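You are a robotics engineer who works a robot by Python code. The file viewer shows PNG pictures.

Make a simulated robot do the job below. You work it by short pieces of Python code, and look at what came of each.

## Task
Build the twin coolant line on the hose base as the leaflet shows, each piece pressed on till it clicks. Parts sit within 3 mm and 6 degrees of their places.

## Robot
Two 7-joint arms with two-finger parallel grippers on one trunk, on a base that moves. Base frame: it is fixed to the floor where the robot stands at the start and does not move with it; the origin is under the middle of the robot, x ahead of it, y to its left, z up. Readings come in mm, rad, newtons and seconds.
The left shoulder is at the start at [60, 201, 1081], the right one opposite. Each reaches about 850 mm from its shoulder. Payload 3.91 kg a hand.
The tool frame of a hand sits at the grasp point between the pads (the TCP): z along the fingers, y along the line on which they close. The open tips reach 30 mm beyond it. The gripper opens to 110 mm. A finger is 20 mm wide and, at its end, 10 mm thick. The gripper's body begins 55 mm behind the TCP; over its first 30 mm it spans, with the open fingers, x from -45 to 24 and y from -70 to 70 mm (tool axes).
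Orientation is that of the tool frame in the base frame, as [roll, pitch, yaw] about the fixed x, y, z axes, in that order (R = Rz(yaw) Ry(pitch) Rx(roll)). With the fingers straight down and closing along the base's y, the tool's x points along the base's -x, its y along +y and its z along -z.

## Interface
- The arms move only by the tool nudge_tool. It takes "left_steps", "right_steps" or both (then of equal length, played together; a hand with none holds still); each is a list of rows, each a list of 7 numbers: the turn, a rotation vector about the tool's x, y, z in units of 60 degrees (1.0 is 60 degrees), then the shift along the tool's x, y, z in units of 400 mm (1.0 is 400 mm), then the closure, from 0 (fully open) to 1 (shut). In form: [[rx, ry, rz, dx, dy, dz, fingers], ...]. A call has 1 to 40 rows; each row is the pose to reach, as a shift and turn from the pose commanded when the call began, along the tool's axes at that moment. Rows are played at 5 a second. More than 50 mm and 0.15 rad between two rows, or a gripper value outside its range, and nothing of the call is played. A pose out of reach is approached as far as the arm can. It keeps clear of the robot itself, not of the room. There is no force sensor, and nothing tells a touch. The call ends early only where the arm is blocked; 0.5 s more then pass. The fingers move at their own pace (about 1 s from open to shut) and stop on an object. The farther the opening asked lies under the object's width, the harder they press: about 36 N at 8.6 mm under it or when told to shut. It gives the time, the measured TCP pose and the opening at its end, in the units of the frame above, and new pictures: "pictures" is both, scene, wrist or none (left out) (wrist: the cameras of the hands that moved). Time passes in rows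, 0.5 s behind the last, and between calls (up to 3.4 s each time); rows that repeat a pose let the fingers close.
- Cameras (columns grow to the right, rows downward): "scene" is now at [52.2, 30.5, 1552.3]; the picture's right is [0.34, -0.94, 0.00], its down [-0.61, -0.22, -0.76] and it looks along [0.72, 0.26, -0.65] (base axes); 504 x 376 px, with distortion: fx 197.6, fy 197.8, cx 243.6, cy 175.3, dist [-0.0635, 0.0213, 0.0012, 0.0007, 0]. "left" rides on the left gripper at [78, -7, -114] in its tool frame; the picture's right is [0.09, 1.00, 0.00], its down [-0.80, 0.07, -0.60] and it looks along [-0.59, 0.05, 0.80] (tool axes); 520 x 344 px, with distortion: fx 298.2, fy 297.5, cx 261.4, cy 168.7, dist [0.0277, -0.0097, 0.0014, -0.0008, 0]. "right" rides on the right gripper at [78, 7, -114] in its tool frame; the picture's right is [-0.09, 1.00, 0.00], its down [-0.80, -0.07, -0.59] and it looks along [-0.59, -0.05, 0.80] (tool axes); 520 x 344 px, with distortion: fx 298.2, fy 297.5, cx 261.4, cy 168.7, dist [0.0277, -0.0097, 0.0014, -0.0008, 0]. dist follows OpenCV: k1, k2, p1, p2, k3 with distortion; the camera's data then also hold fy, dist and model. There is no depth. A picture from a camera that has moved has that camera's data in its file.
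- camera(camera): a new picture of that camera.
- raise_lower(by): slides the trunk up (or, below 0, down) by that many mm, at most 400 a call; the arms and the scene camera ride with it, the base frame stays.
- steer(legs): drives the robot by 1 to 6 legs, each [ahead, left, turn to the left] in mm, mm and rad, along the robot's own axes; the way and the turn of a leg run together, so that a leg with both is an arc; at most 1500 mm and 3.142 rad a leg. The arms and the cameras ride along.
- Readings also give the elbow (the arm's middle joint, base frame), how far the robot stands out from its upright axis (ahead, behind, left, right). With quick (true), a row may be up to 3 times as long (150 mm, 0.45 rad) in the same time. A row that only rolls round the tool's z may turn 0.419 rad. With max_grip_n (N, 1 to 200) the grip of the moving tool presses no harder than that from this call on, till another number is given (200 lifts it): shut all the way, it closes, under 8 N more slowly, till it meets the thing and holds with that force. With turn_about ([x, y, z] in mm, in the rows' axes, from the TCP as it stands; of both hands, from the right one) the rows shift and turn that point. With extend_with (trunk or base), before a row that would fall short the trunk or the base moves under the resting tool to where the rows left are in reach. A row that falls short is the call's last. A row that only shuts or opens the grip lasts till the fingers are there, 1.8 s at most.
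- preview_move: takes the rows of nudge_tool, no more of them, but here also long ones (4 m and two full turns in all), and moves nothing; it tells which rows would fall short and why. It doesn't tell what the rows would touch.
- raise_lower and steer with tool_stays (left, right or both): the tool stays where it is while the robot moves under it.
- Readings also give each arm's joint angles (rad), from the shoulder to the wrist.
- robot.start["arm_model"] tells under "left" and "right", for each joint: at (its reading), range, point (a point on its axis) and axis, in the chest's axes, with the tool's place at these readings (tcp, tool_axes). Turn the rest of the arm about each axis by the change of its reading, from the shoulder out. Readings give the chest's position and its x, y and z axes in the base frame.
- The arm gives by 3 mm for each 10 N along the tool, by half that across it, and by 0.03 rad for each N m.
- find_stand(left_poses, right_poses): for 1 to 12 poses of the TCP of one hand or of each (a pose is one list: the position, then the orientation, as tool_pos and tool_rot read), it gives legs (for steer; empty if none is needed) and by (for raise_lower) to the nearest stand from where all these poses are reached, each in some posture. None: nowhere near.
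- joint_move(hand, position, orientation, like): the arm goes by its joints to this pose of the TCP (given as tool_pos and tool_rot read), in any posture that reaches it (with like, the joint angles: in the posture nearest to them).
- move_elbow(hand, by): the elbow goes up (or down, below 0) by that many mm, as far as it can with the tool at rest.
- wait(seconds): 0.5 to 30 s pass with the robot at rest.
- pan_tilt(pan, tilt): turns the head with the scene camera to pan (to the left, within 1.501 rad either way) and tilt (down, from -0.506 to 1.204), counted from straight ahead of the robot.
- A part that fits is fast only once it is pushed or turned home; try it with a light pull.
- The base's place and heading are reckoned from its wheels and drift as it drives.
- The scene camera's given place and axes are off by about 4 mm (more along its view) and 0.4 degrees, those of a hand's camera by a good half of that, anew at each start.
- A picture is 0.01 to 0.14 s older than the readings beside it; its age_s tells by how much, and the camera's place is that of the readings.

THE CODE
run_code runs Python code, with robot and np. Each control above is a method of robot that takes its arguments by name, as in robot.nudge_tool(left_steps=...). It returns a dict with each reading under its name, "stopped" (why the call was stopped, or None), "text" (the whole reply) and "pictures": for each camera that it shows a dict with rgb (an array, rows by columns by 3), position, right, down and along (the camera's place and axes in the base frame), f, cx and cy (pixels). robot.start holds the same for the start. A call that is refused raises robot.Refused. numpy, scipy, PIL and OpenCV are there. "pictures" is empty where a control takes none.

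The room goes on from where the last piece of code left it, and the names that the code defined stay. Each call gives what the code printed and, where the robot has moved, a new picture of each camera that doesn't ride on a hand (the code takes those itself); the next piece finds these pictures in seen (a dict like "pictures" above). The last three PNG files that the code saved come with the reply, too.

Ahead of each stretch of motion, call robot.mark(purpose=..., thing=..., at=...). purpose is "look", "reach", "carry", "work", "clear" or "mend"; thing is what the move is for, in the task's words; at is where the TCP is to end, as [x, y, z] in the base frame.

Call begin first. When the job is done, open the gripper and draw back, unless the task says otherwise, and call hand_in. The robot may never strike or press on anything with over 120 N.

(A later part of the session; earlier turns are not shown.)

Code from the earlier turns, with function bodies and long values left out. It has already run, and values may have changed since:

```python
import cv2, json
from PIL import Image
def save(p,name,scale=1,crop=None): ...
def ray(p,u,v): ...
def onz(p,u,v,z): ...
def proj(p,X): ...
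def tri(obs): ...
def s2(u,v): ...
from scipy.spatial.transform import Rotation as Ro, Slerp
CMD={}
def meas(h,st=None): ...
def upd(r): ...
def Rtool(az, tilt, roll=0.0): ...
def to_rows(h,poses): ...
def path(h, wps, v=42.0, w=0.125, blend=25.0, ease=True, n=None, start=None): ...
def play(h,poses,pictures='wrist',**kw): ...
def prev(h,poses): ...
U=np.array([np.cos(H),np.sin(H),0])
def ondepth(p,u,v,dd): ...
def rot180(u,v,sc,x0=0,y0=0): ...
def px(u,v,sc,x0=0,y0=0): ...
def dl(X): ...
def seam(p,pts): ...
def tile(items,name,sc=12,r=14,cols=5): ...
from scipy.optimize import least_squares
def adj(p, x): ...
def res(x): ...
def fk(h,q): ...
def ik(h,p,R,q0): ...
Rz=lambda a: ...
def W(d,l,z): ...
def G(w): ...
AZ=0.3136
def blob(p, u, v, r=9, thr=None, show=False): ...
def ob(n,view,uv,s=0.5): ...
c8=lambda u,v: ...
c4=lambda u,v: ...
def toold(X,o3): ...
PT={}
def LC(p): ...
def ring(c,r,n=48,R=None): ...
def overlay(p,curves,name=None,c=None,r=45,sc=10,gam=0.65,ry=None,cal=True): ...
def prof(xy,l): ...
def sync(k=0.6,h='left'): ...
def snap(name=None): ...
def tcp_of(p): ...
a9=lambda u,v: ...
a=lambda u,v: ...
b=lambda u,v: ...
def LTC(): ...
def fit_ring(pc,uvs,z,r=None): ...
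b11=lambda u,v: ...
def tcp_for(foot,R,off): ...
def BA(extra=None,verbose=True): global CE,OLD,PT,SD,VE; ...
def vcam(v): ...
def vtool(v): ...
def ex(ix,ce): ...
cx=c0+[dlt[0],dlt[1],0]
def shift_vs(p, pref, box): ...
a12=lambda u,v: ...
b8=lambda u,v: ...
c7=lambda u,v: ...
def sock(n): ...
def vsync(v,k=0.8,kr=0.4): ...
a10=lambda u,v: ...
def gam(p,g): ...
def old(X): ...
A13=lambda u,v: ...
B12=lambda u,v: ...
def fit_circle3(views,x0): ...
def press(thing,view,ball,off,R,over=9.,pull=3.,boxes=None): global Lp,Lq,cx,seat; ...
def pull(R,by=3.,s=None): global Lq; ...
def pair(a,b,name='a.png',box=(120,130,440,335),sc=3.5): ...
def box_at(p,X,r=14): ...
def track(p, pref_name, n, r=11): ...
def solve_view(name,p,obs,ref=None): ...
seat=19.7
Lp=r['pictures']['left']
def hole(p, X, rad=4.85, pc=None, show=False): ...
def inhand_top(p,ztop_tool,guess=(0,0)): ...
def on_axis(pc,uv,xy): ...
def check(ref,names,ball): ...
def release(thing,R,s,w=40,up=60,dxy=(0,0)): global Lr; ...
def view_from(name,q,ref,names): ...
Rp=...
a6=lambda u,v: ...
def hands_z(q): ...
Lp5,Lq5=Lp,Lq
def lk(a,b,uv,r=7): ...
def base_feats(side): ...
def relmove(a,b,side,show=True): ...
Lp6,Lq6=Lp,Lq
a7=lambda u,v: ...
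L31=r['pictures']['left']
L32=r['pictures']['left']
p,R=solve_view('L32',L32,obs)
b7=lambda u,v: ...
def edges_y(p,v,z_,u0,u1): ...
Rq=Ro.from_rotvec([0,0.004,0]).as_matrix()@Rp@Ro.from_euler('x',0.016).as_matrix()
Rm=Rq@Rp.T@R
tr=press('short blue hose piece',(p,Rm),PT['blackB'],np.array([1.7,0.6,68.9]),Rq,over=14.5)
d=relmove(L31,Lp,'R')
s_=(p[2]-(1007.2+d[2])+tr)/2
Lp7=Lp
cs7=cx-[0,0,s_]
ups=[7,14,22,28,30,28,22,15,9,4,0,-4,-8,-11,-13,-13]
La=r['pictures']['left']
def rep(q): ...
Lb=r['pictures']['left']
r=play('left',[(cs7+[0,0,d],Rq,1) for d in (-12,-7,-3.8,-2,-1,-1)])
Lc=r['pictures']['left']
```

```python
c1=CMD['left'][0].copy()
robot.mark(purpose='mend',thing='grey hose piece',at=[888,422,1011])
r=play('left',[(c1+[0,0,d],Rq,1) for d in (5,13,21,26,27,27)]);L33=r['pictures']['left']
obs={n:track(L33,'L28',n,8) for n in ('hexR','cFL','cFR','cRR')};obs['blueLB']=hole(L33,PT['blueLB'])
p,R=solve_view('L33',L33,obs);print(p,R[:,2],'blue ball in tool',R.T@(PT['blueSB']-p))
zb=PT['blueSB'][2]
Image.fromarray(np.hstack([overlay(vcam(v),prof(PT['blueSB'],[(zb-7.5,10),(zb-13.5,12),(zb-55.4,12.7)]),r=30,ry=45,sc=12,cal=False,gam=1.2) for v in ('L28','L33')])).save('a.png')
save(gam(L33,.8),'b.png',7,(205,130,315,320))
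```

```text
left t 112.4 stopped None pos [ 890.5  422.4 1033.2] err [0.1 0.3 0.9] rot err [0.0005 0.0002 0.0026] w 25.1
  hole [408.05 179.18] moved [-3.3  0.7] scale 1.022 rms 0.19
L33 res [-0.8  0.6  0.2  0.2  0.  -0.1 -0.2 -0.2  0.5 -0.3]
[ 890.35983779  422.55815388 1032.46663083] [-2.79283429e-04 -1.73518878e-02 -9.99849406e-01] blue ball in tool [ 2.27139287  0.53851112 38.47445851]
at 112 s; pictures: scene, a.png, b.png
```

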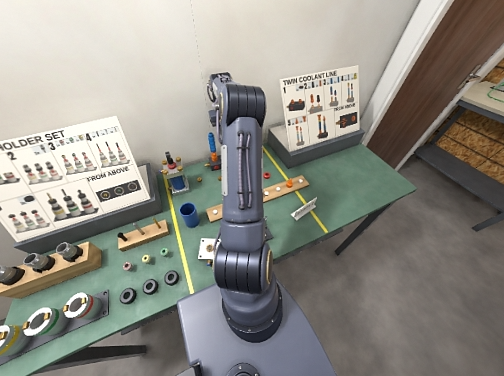

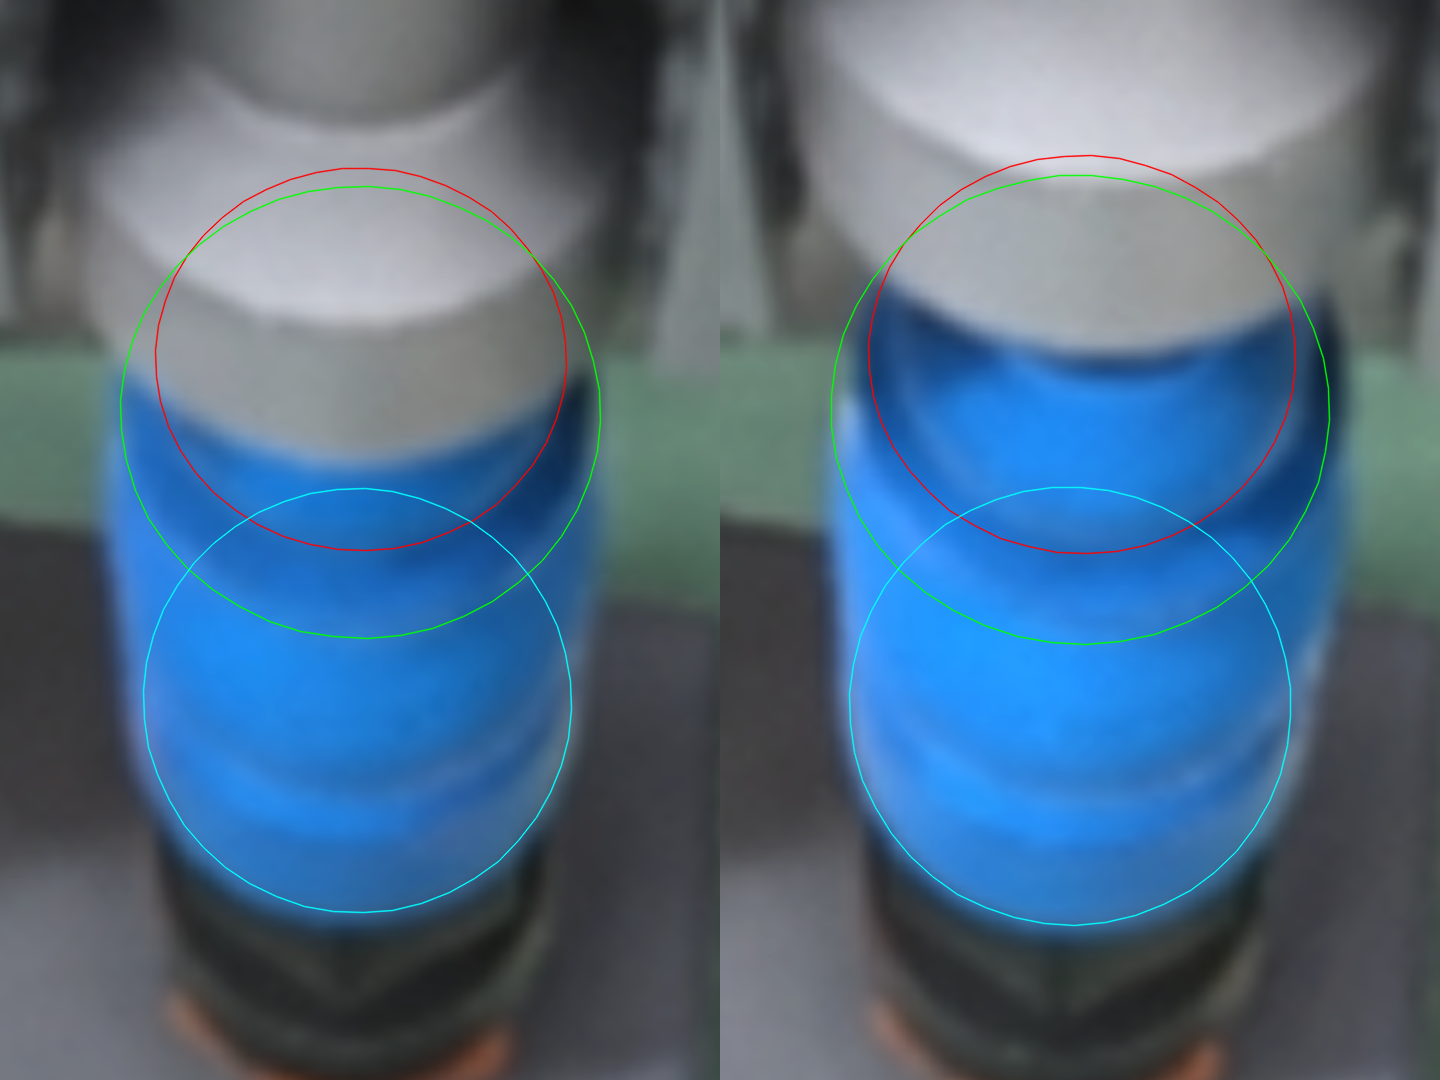

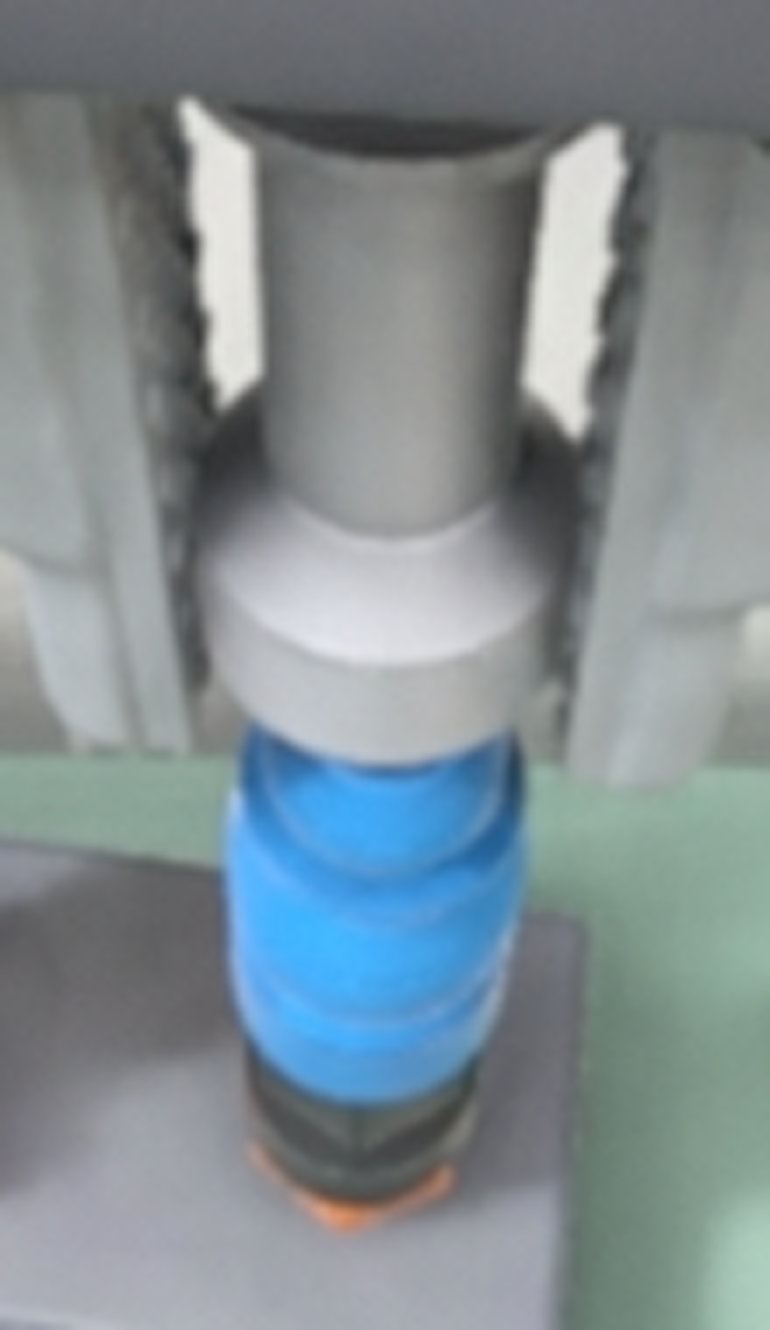

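```python
dlt=PT['blueSB']+[0.1,-0.3,0]-(p+R@np.array([1.3,-0.2,20.4]));print(dlt)
c1=CMD['left'][0]+[dlt[0],dlt[1],0];dn=-dlt[2]+10.0
ps=[(c1-[0,0,d],Rq,1) for d in (3,9,15,20,24,dn-1,dn)]+[(c1-[0,0,dn],Rq,G(33))]
r=play('left',ps,pictures='none')
c2=np.r_[CMD['left'][0][:2]+(PT['ballR'][:2]-(p[:2]+dlt[:2]))+[0.4,0],c1[2]-(p[2]-1011.5)];print(c2)
r=play('left',[((c1-[0,0,dn]+c2)/2,Rp,G(33)),(c2,Rp,G(33)),(c2,Rp,G(33))]);L34=r['pictures']['left']
relmove(L31,L34,'R')
save(gam(L34,.8),'a.png',7,(180,130,340,320))
```

```text
[ -1.01663109  -0.11032227 -18.08016069]
left t 114.5 stopped None pos [ 889.2  423.  1003.6] err [-0.2  1.1 -0.6] rot err [0.0025 0.0007 0.0026] w 33.3
[ 888.45711702  421.4047251  1011.31906457]
left t 115.3 stopped None pos [ 889.2  422.8 1011.4] err [0.7 1.4 0.1] rot err [-0.0059  0.0007  0.0046] w 33.3
moved [-0.58  0.03  4.08] turn [-0.0029 -0.0015  0.0005] n 20 med res 0.16
at 115 s; pictures: scene, a.png
```

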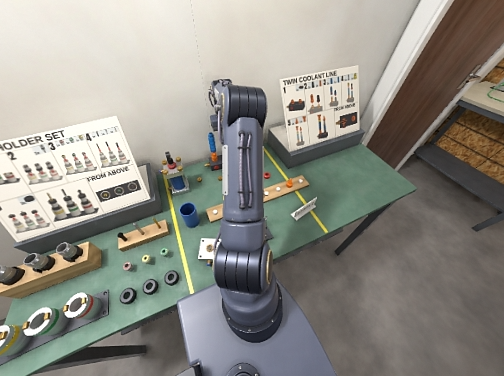

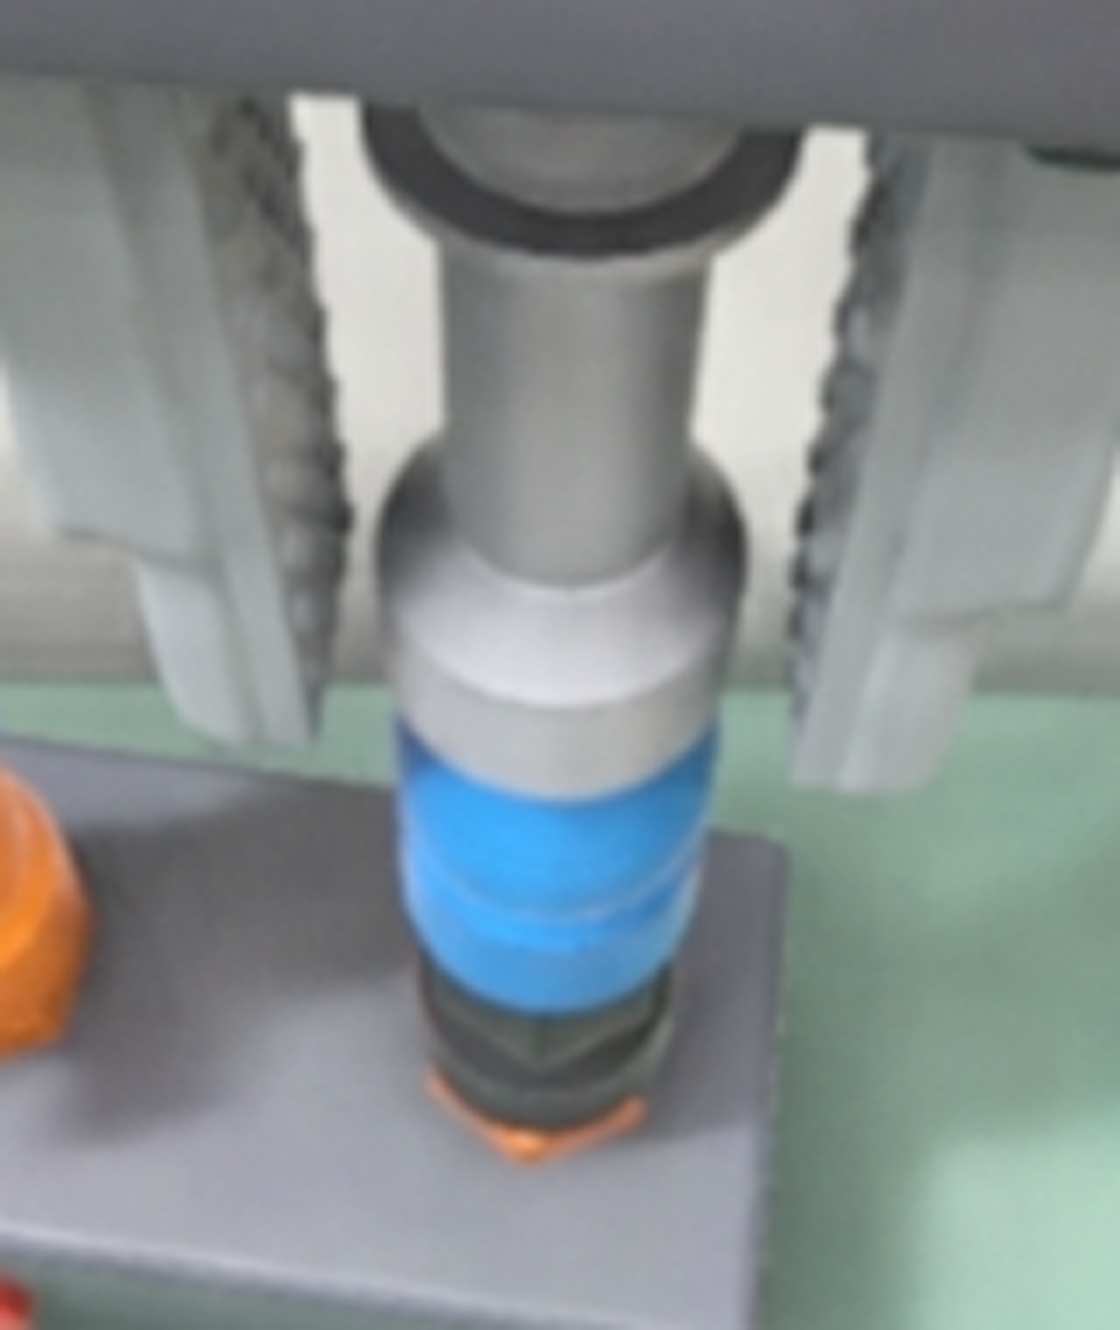

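```python
robot.mark(purpose='work',thing='grey hose piece',at=(c2-[0,0,2]).round().tolist())
c2=c2+Rp@np.array([0,-0.4,0])
r=play('left',[(c2,Rp,1),(c2,Rp,1)]);L35=r['pictures']['left']
r=play('left',[(c2-[0,0,d],Rp,1) for d in (2,5,8,10.5,12.3,12.3)]);Lp=r['pictures']['left']
d=relmove(L35,Lp,'R');print('in hand',shift_vs(Lp,L35,(245,170,275,186)),shift_vs(Lp,L35,(245,98,275,120)),shift_vs(Lp,L35,(251,70,275,88)))
s_=-d[2]
r=play('left',[(c2-[0,0,x],Rp,1) for x in (s_+6,s_+2,s_-1,s_-2.4,s_-2.4)]);Lq=r['pictures']['left']
relmove(Lp,Lq,'R');print('in hand',shift_vs(Lq,Lp,(245,170,275,186)),shift_vs(Lq,Lp,(245,98,275,120)),'blue',shift_vs(Lq,Lp,(251,70,275,88)),'black',shift_vs(Lq,Lp,(251,50,275,65)))
Image.fromarray(np.hstack([cv2.resize(gam(q,.8)[130:320,215:305],None,fx=6,fy=6,interpolation=cv2.INTER_CUBIC) for q in (L35,Lp,Lq)])).save('a.png')
```

```text
left t 116.5 stopped None pos [ 888.4  421.7 1010.6] err [-0.1  0.7 -0.7] rot err [-0.0042  0.0021  0.0046] w 25.4
left t 117.8 stopped None pos [ 886.2  423.3 1009.3] err [-2.3  2.3 10.3] rot err [-0.0016 -0.0045  0.0046] w 25.4
moved [-0.07  0.88 -1.58] turn [ 0.0017 -0.0073  0.001 ] n 20 med res 0.13
in hand [0.34 1.72] [-0.04  0.19] [-0.76 -0.18]
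left t 118.9 stopped None pos [ 888.2  421.1 1011.3] err [-0.3  0.1 -0.8] rot err [ 0.0003 -0.004  -0.0034] w 25.4
moved [ 0.3  -0.82  1.84] turn [ 0.0035  0.0028 -0.0087] n 20 med res 0.16
in hand [0.04 0.43] [0.06 0.02] blue [ 0.33 -0.23] black [ 0.27 -0.74]
at 119 s; pictures: scene, a.png
```

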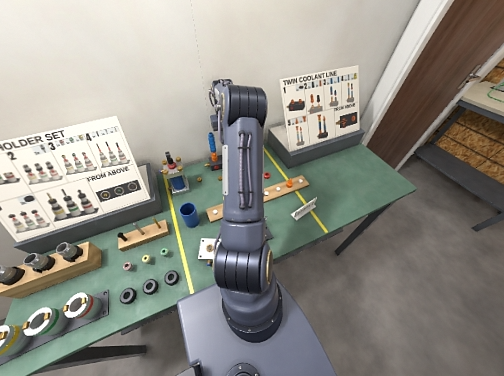

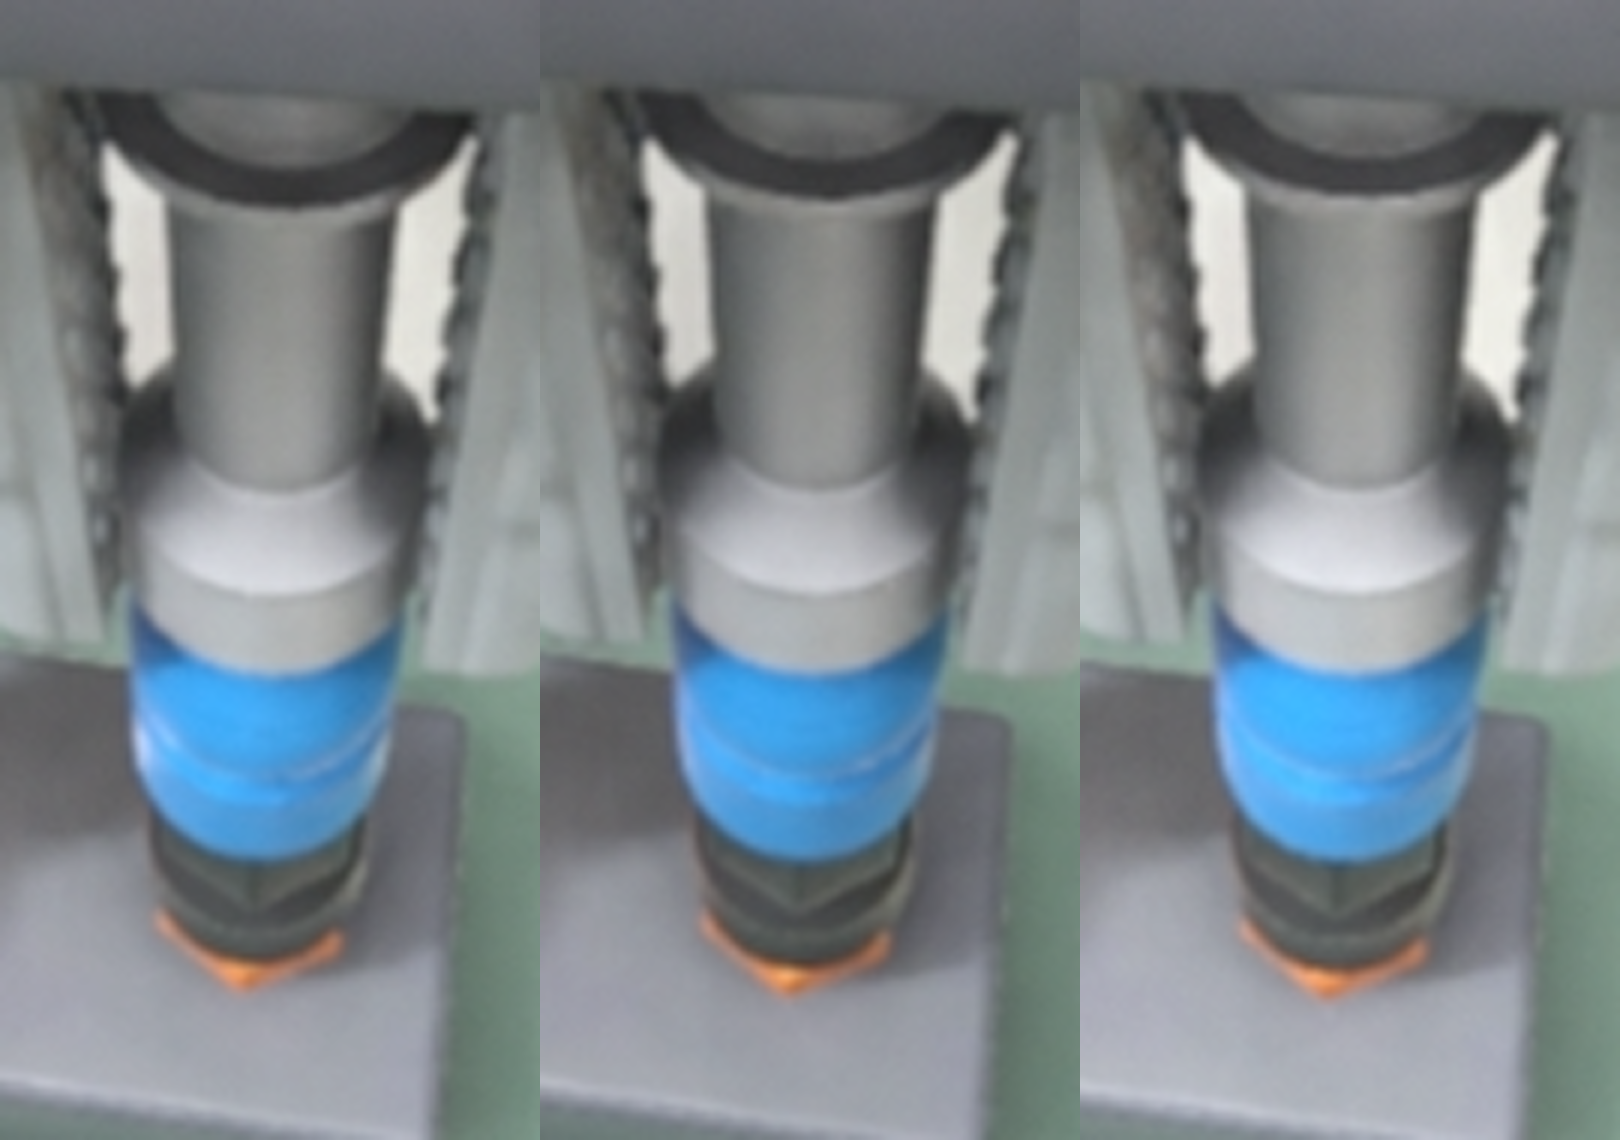

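```python
Lp9,Lq9=Lp,Lq
def relcam(a,b,side='R'):
    ca=LC(a);X=base_feats(side);uv=proj(ca,X);edge=190+(uv[:,0]-260)*0.062
    ok=(uv[:,1]>8)&(uv[:,1]<edge-8)&(uv[:,0]>8)&(uv[:,0]<511)&~((abs(uv[:,0]-260)<62)&(uv[:,1]>92))
    X,uv=X[ok],uv[ok];uv2=lk(a,b,uv)
    f=least_squares(lambda x:np.r_[(proj(adj(ca,x),X)-uv2).ravel()/.15,x/[.03,.03,.03,8,8,8]],np.zeros(6),loss='soft_l1',x_scale=[.002]*3+[1]*3)
    return ca,adj(ca,f.x)
def vprof(p,u0=255,u1=270):
    im=p['rgb'][:,u0:u1].astype(float);return im.mean(1)
def edge_v(p,v0,f,r=4):
    pr=f(vprof(p));s=np.arange(v0-r,v0+r,.05)
    from scipy.interpolate import CubicSpline
    g=np.abs(CubicSpline(np.arange(len(pr)),pr)(s,1));w=np.maximum(g-g.max()*.5,0);return (s*w).sum()/w.sum()
bR=PT['ballR']
fe={'black foot':(bR+[-12.4,-2.7,-12],lambda c:c[:,0]),'blue foot':(bR+[-12.4,-2.7,26.5],lambda c:c[:,2]),'grey foot':(bR+[-12.4,-2.7,70.5],lambda c:c[:,0])}
for nm,a_,b_ in (('rest->pressed',L35,Lp9),('pressed->pulled',Lp9,Lq9),('rest->pulled',L35,Lq9),('case7',Lp7,Lc),('case6',Lp6,Lq6),('case5',Lp5,Lq5),('L31->L35',L31,L35)):
    ca,cb=relcam(a_,b_);out=[]
    for k,(X,f) in fe.items():
        va,vb=proj(ca,X)[0,1],proj(cb,X)[0,1];ea=edge_v(a_,va,f);eb=edge_v(b_,ea+vb-va,f)
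        sens=proj(cb,X+[0,0,1])[0,1]-vb;out.append(f'{k}: {((eb-ea)-(vb-va))/sens:+.1f} mm')
    print(nm,out)
```

```text
rest->pressed ['black foot: -0.0 mm', 'blue foot: +0.4 mm', 'grey foot: -0.6 mm']
pressed->pulled ['black foot: +0.2 mm', 'blue foot: +1.2 mm', 'grey foot: +1.9 mm']
rest->pulled ['black foot: +0.3 mm', 'blue foot: +1.8 mm', 'grey foot: +1.5 mm']
case7 ['black foot: -0.2 mm', 'blue foot: +1.3 mm', 'grey foot: +3.1 mm']
case6 ['black foot: -0.3 mm', 'blue foot: +0.7 mm', 'grey foot: +2.0 mm']
case5 ['black foot: -0.2 mm', 'blue foot: +4.1 mm', 'grey foot: +4.5 mm']
L31->L35 ['black foot: -0.1 mm', 'blue foot: -0.4 mm', 'grey foot: +1.4 mm']
at 119 s; pictures: none, as the robot has not moved
```

```python
c3=CMD['left'][0].copy()
r=play('left',[(c3+[0,0,x],Rp,1) for x in (1.5,3,3)]);Lq2=r['pictures']['left']
relmove(Lq9,Lq2,'R');print('in hand',shift_vs(Lq2,Lq9,(245,170,275,186)),shift_vs(Lq2,Lq9,(245,98,275,120)),'blue',shift_vs(Lq2,Lq9,(251,70,275,88)),'black',shift_vs(Lq2,Lq9,(251,50,275,65)))
Image.fromarray(np.hstack([cv2.resize(gam(q,.8)[200:310,225:295],None,fx=10,fy=10,interpolation=cv2.INTER_CUBIC) for q in (Lq9,Lq2)])).save('a.png')
```

```text
left t 119.7 stopped None pos [ 888.2  421.7 1014.3] err [-0.3  0.7 -0.8] rot err [ 0.0026 -0.0045 -0.0034] w 25.4
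moved [-0.48 -0.21  2.88] turn [ 0.002  -0.0015 -0.0001] n 20 med res 0.15
in hand [-0.08 -0.01] [0.   0.01] blue [-0.16  0.02] black [-0.27 -0.87]
at 120 s; pictures: scene, a.png
```

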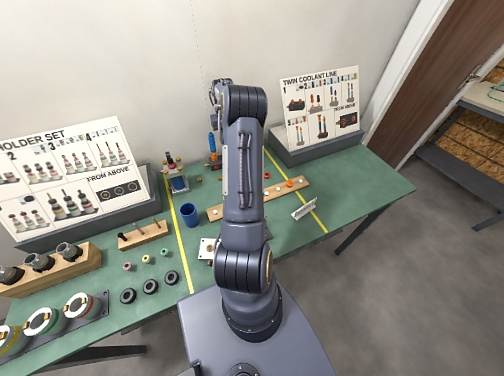

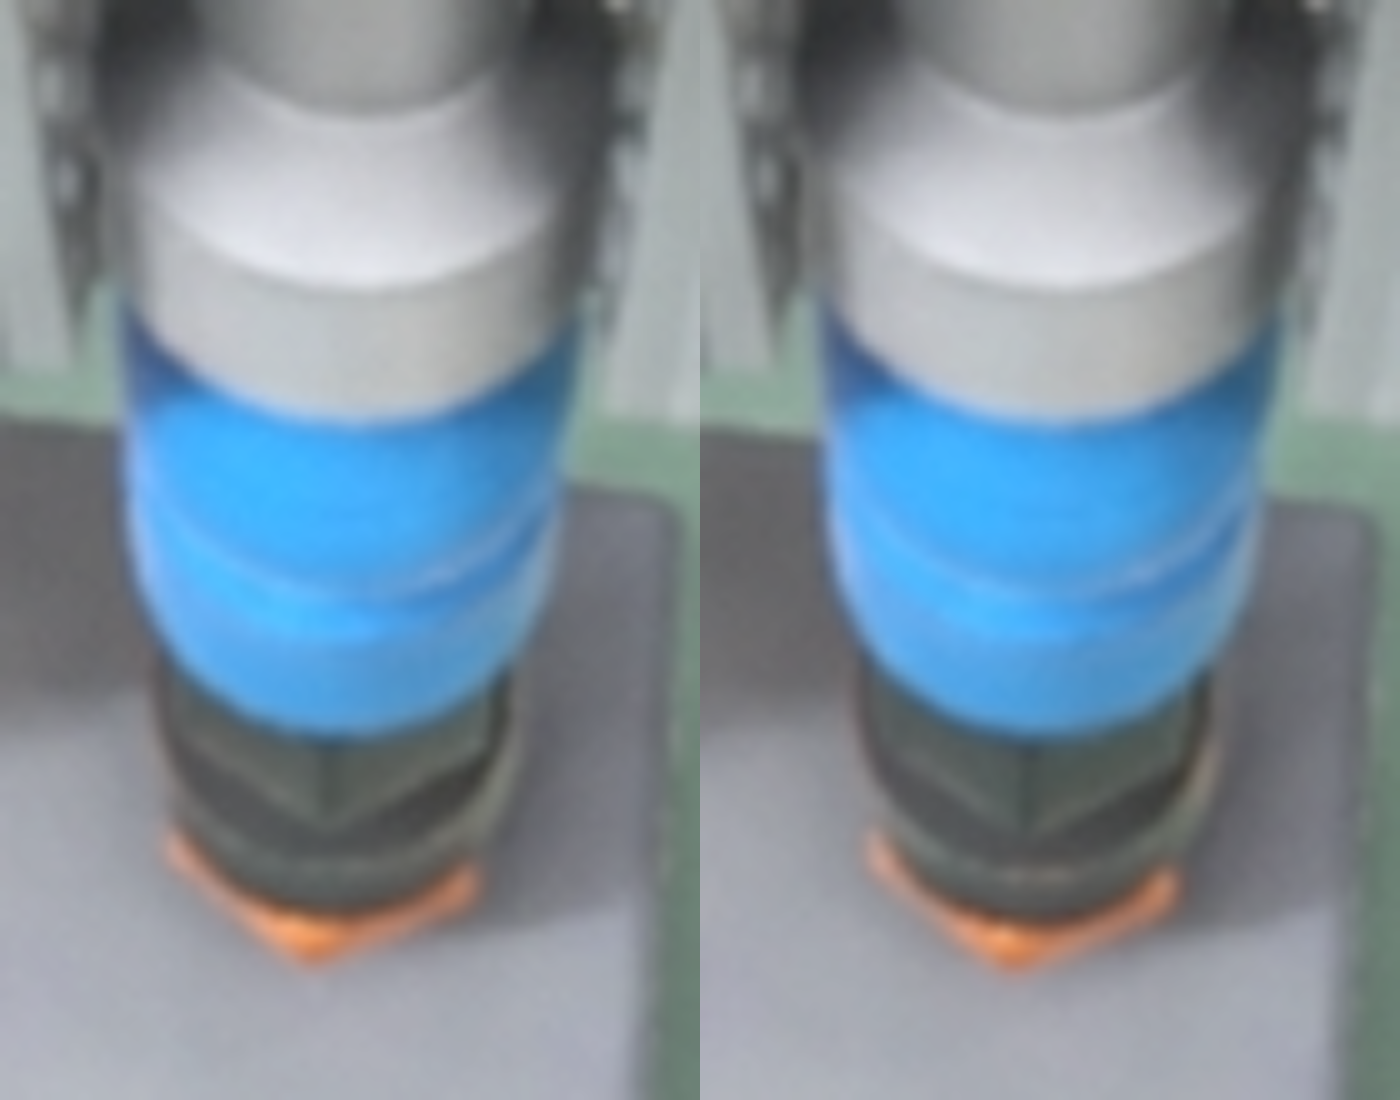

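```python
crest=c2.copy()
robot.mark(purpose='mend',thing='short blue hose piece',at=crest.round().tolist())
r=play('left',[(crest+[0,0,x],Rp,1) for x in (9,19,30,38,40,38,30,21,14,9,5,2,0,0)]);Lr0=r['pictures']['left']
d0=relmove(L35,Lr0,'R');print('in hand',shift_vs(Lr0,L35,(245,170,275,186)),shift_vs(Lr0,L35,(251,70,275,88)),'black',shift_vs(Lr0,L35,(251,50,275,65)))
r=play('left',[(crest-[0,0,x],Rp,1) for x in (1.5,3,4.5,6,7,7)]);Lp=r['pictures']['left']
d=relmove(L35,Lp,'R');print('in hand',shift_vs(Lp,L35,(245,170,275,186)),shift_vs(Lp,L35,(251,70,275,88)),'black',shift_vs(Lp,L35,(251,50,275,65)))
r=play('left',[(crest+[0,0,x],Rp,1) for x in (-4,-1,1,2,2)]);Lq=r['pictures']['left']
d=relmove(L35,Lq,'R');print('in hand',shift_vs(Lq,L35,(245,170,275,186)),shift_vs(Lq,L35,(251,70,275,88)),'black',shift_vs(Lq,L35,(251,50,275,65)))
```

```text
left t 122.6 stopped None pos [ 889.   422.  1011.6] err [0.5 1.  0.3] rot err [ 0.0024 -0.0036 -0.0034] w 25.4
moved [0.5  0.01 0.58] turn [ 0.0065 -0.0034 -0.0066] n 20 med res 0.12
in hand [0.45 2.12] [-0.43 -0.21] black [-0.59 -1.88]
left t 123.8 stopped None pos [ 888.9  422.1 1009.4] err [0.4 1.1 5.1] rot err [ 0.0029 -0.0055 -0.0014] w 25.4
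moved [ 0.43  0.   -1.74] turn [ 0.0062 -0.0068 -0.0063] n 20 med res 0.12
in hand [0.34 2.14] [-0.51 -0.32] black [-0.3  -1.08]
left t 124.9 stopped None pos [ 887.9  420.7 1013.1] err [-0.6 -0.3 -0.2] rot err [ 0.0012 -0.0028 -0.0014] w 25.4
moved [ 0.48 -0.41  1.7 ] turn [ 0.0074 -0.0032 -0.0065] n 20 med res 0.16
in hand [0.38 2.18] [-0.4  -0.13] black [-0.1 -2.1]
at 125 s; pictures: scene
```

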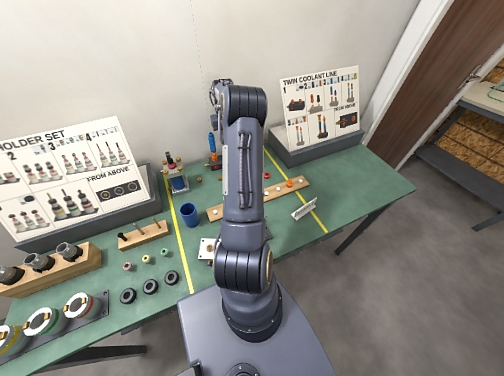

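```python
def hand_pts(w):
    def box(x,y,z,n=5): return np.array(np.meshgrid(np.linspace(*x,n),np.linspace(*y,2*n),np.linspace(*z,n))).reshape(3,-1).T
    parts={'f+':np.vstack([box((-10,10),(w/2,w/2+10),(15,30)),box((-11,11),(w/2,w/2+20),(-55,15))]),
     'f-':np.vstack([box((-10,10),(-w/2-10,-w/2),(15,30)),box((-11,11),(-w/2-20,-w/2),(-55,15))]),
     'body':box((-45,24),(-64,64),(-125,-55),8),'wrist':np.vstack([ring([0,0,z],54,20) for z in (-135,-165,-205,-250)]),
     'cam':np.vstack([box((60,110),(-30,16),(-147,-99)),box((24,70),(-20,10),(-160,-125))])}
    return parts
def obstacles(topR,topL):
    return {'R':(PT['ballR'],13,topR),'L':(PT['ballL'],13,topL),'rod':(PT['rodtop'],8,988),'tie1':(PT['tie1'],4,1000),'tie3':(PT['tie3'],4,1000),'clevis':(W(890,5,0),20,910),'sample':(W(915,385,0),55,1060),'tube':(W(730,376,0),30,945)}
def clear(poses,topR,topL,skip=()):
    best={}
    for i,(p,R,g) in enumerate(poses):
        for k,Q in hand_pts(max(110*(1-g),25.3)).items():
            X=Q@R.T+p
            c={'wall':(1052-X@U).min(),'bench':X[:,2].min()-850}
            for n,(c0,r_,zt) in obstacles(topR,topL).items():
                dr=np.linalg.norm(X[:,:2]-c0[:2],axis=1)-r_;dz=X[:,2]-zt
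                c[n]=np.where((dr>0)&(dz>0),np.hypot(dr,dz),np.maximum(dr,dz)).min()
            for n,v in c.items():
                if (k,n) not in best or v<best[k,n][0]: best[k,n]=(round(float(v),1),i)
    print(sorted([(v,k) for k,v in best.items() if v[0]<30 and k not in skip]))
Rs=Rtool(AZ+0.72,np.radians(50));zs=Rs[:,2]
Gp=np.r_[PT['ballR'][:2],956.5];Ts=Gp-22*zs;Tpre=Ts-42*zs
st=(crest,Rp,G(42))
ps=path('left',[(crest-48*np.array([np.cos(.22),np.sin(.22),0])+[0,0,6],Rtool(0.28,0.05),G(42)),(Tpre,Rs,G(42))],v=25,w=0.115,blend=12,start=st)
print(len(ps));clear(ps,1056,1042);clear([(Tpre+zs*s,Rs,G(42)) for s in (10,20,30,42)]+[(Ts+[0,0,30],Rs,1),(Ts-[0,0,3],Rs,1)],1056,1042)
prev('left',ps+[(Ts,Rs,G(42))])
```

```text
14
[((7.1, 0), ('f+', 'R')), ((8.9, 0), ('f-', 'R')), ((11.0, 0), ('body', 'R')), ((11.4, 0), ('f+', 'L')), ((25.1, 0), ('body', 'L'))]
[((-0.3, 5), ('f+', 'R')), ((-0.3, 5), ('f-', 'R')), ((17.4, 5), ('body', 'R')), ((25.0, 3), ('f+', 'L')), ((26.9, 5), ('body', 'rod'))]
every row is in reach
at 125 s; pictures: scene
```

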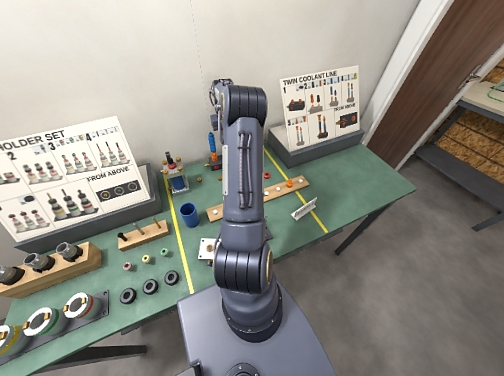

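```python
robot.mark(purpose='mend',thing='short blue hose piece',at=Ts.round().tolist())
r=play('left',[(crest-[0,0,0.5],Rp,1),(crest-[0,0,0.5],Rp,G(42))],pictures='none')
r=play('left',ps+[ps[-1]],pictures='both');L36=r['pictures']['left'];print(r['left_joint angles'])
save(L36['rgb'][::-1,::-1],'l.png',3)
```

```text
left t 125.9 stopped None pos [ 888.5  420.8 1009.7] err [-0.  -0.2 -1.1] rot err [-0.0043 -0.002  -0.0044] w 42.1
left t 129.2 stopped None pos [861.9 379.6 997.9] err [-1.  -0.2  0.3] rot err [ 0.0017 -0.0037 -0.0038] w 42.1
[0.122, 0.771, -1.203, 1.536, -0.466, 0.745, 1.709]
at 129 s; pictures: scene, l.png
```

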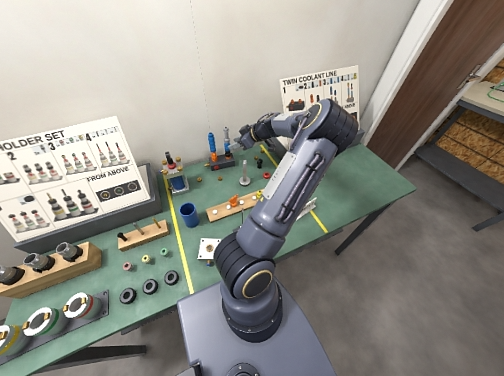

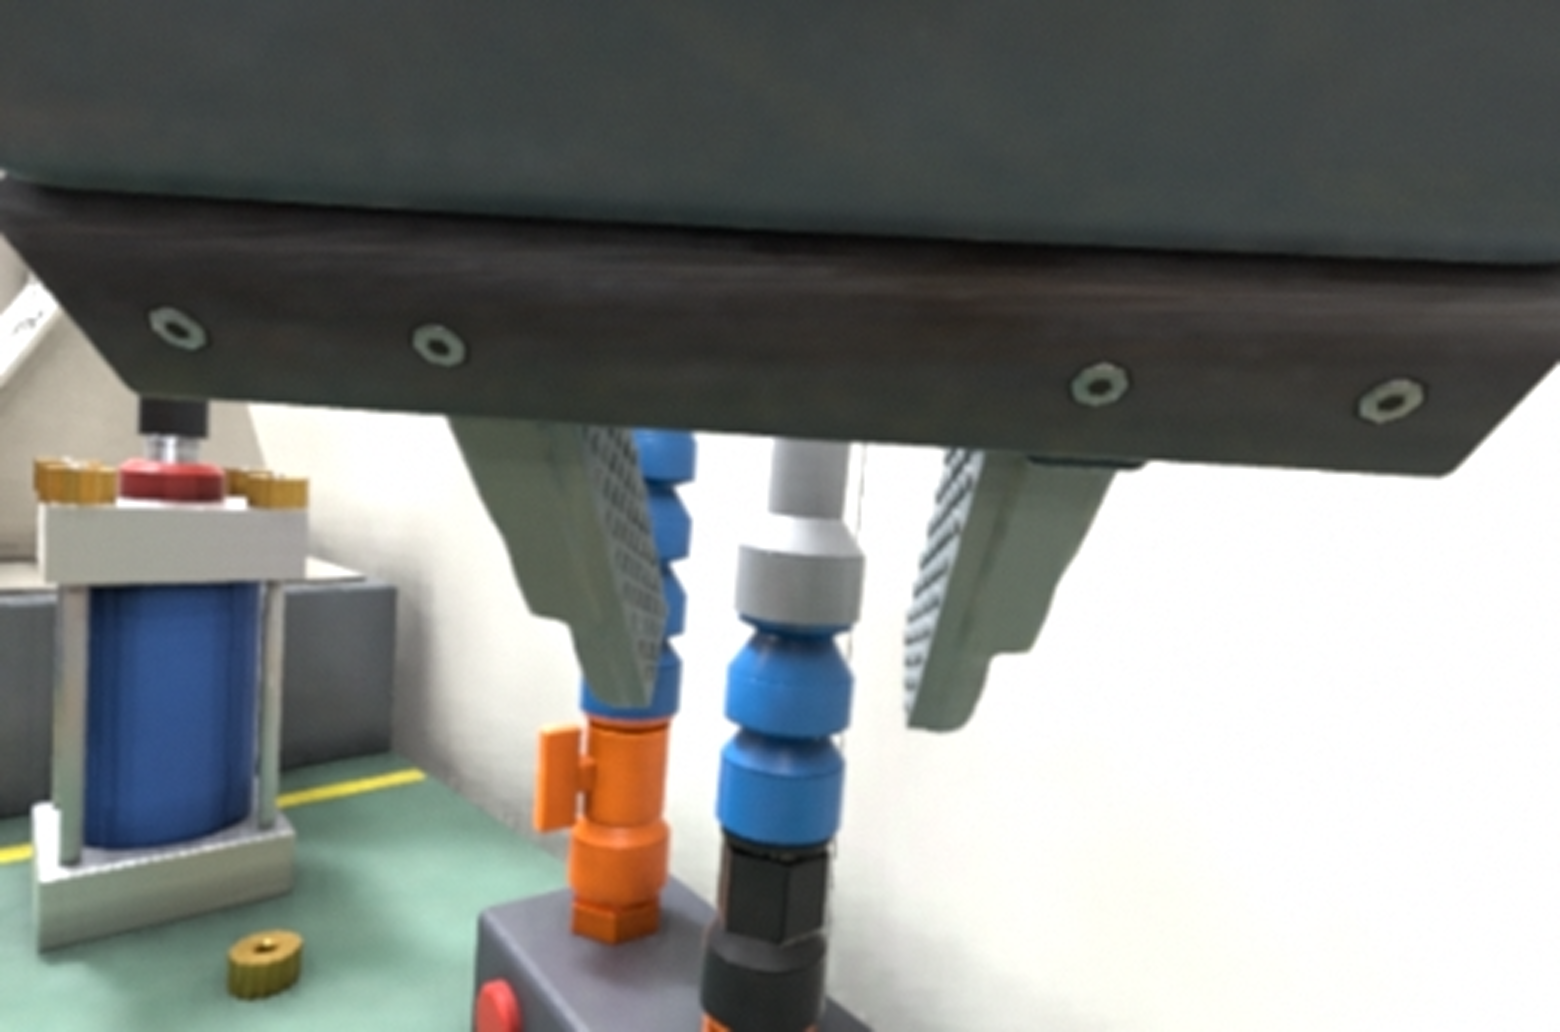

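```python
save(gam(L36,.75),'a.png',8,(170,140,310,344))
bR=PT['ballR']
Image.fromarray(overlay(L36,prof(bR,[(bR[2]-12,13),(bR[2]+26.3,13),(bR[2]+38.8,13),(bR[2]+46.2,13),(bR[2]+58.7,13),(bR[2]+70.5,13),(bR[2]+83,13)])+prof(PT['ballL'],[(bR[2]-12,13),(bR[2]+35,13)]),r=65,ry=95,sc=8,gam=.75)).save('b.png')
```

```text
at 129 s; pictures: a.png, b.png
```

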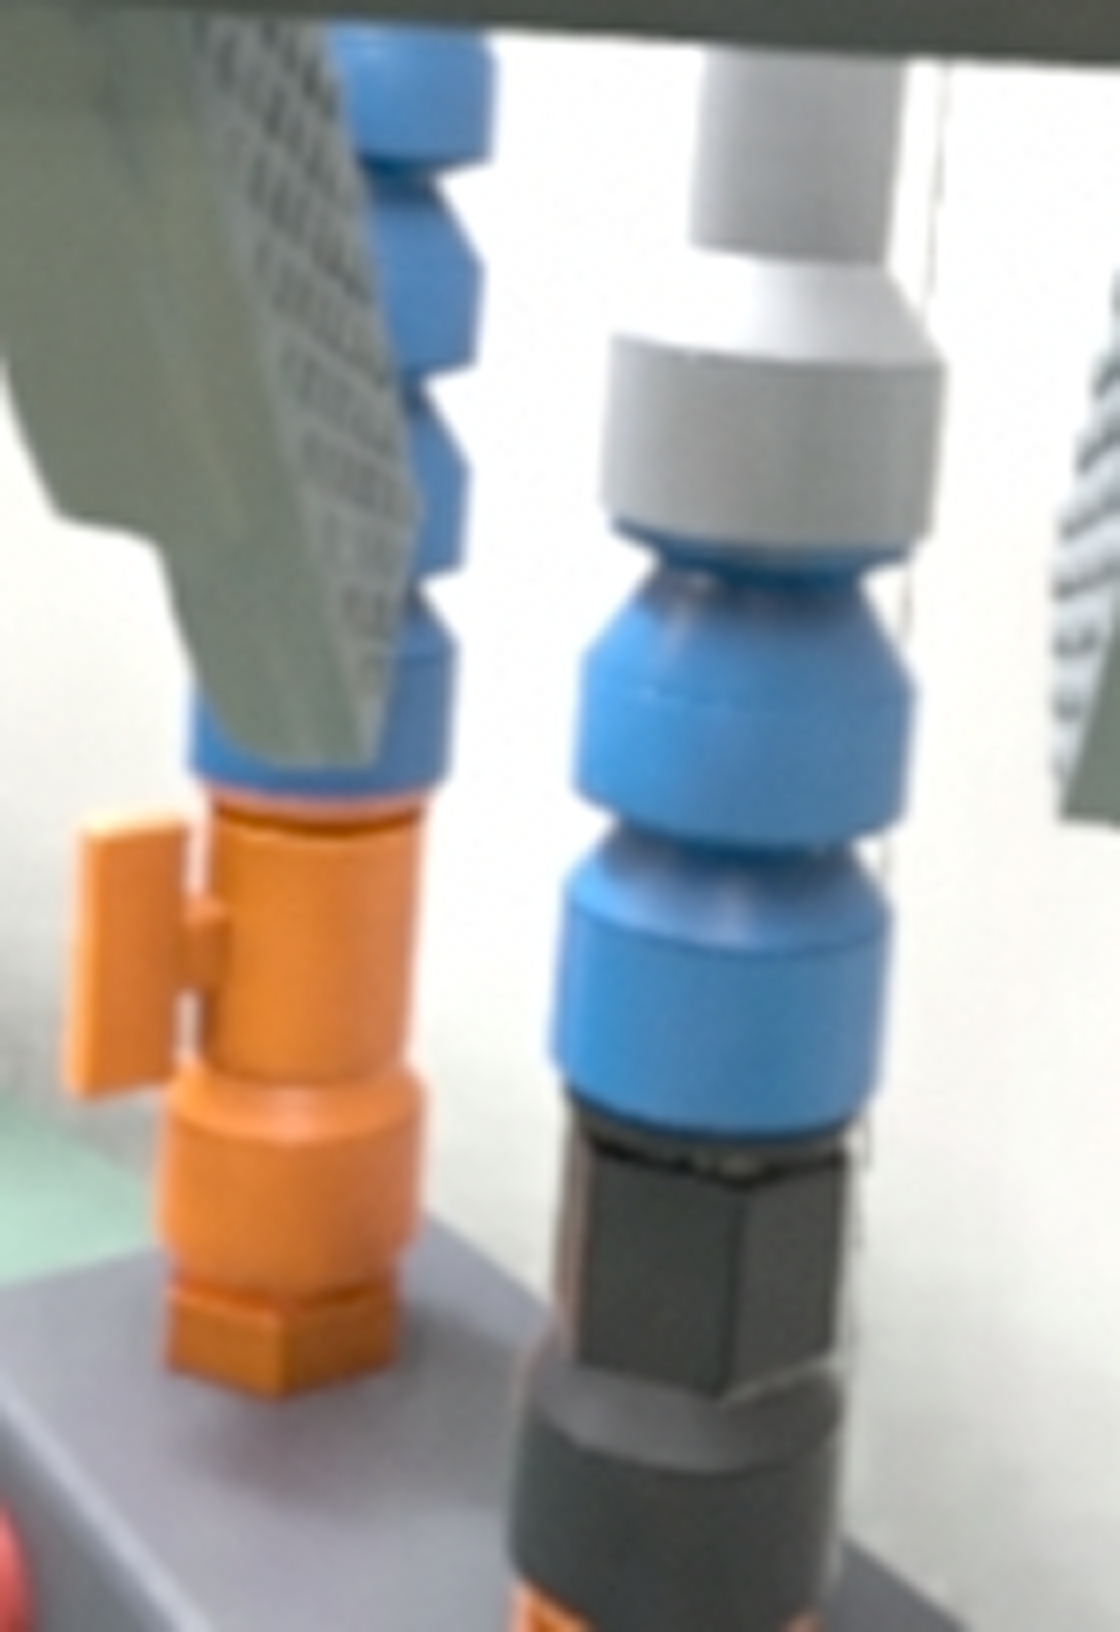

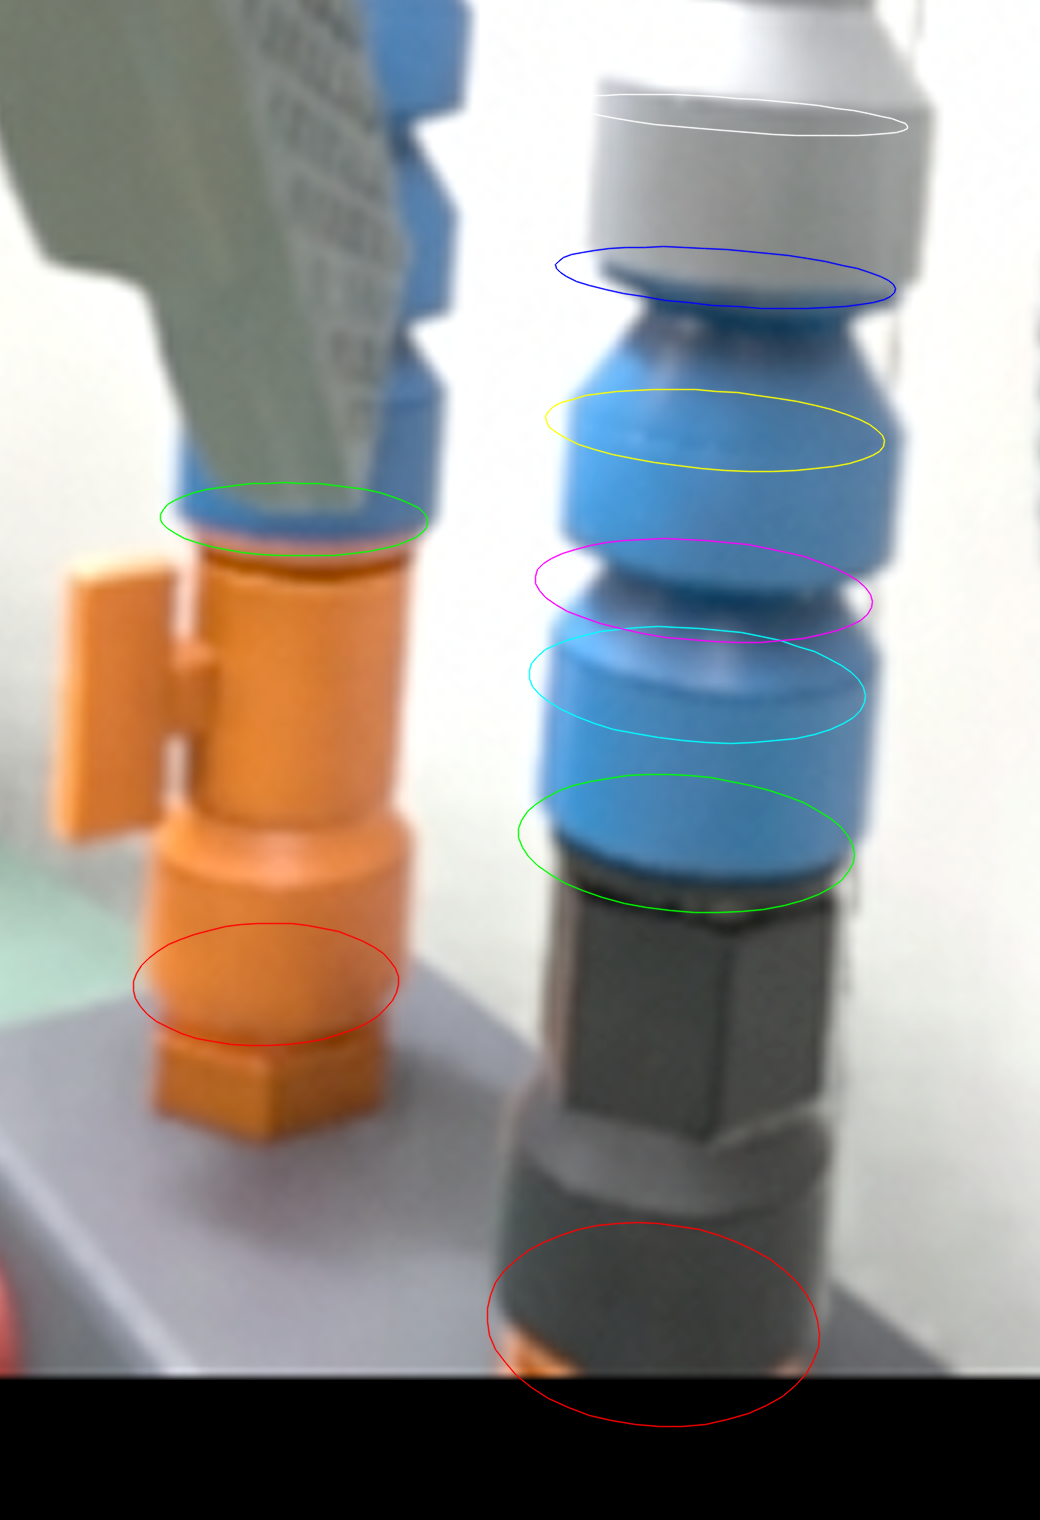

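```python
Tg=Ts+Rs@np.array([0,-1.7,0])
r=play('left',path('left',[(Tg,Rs,G(38))],v=14)+[(Tg,Rs,G(38))]);L37=r['pictures']['left']
save(gam(L37,.75),'a.png',6,(160,130,360,344))
Image.fromarray(overlay(L37,prof(bR,[(bR[2]-12,13),(bR[2]+28,13),(bR[2]+60,13),(bR[2]+72,13)]),r=75,ry=95,sc=6,gam=.75)).save('b.png')
```

```text
left t 131.5 stopped None pos [881.7 408.2 969.9] err [ 0.8  1.6 -0.7] rot err [-0.0051 -0.0034 -0.0036] w 38.2
at 132 s; pictures: scene, a.png, b.png
```

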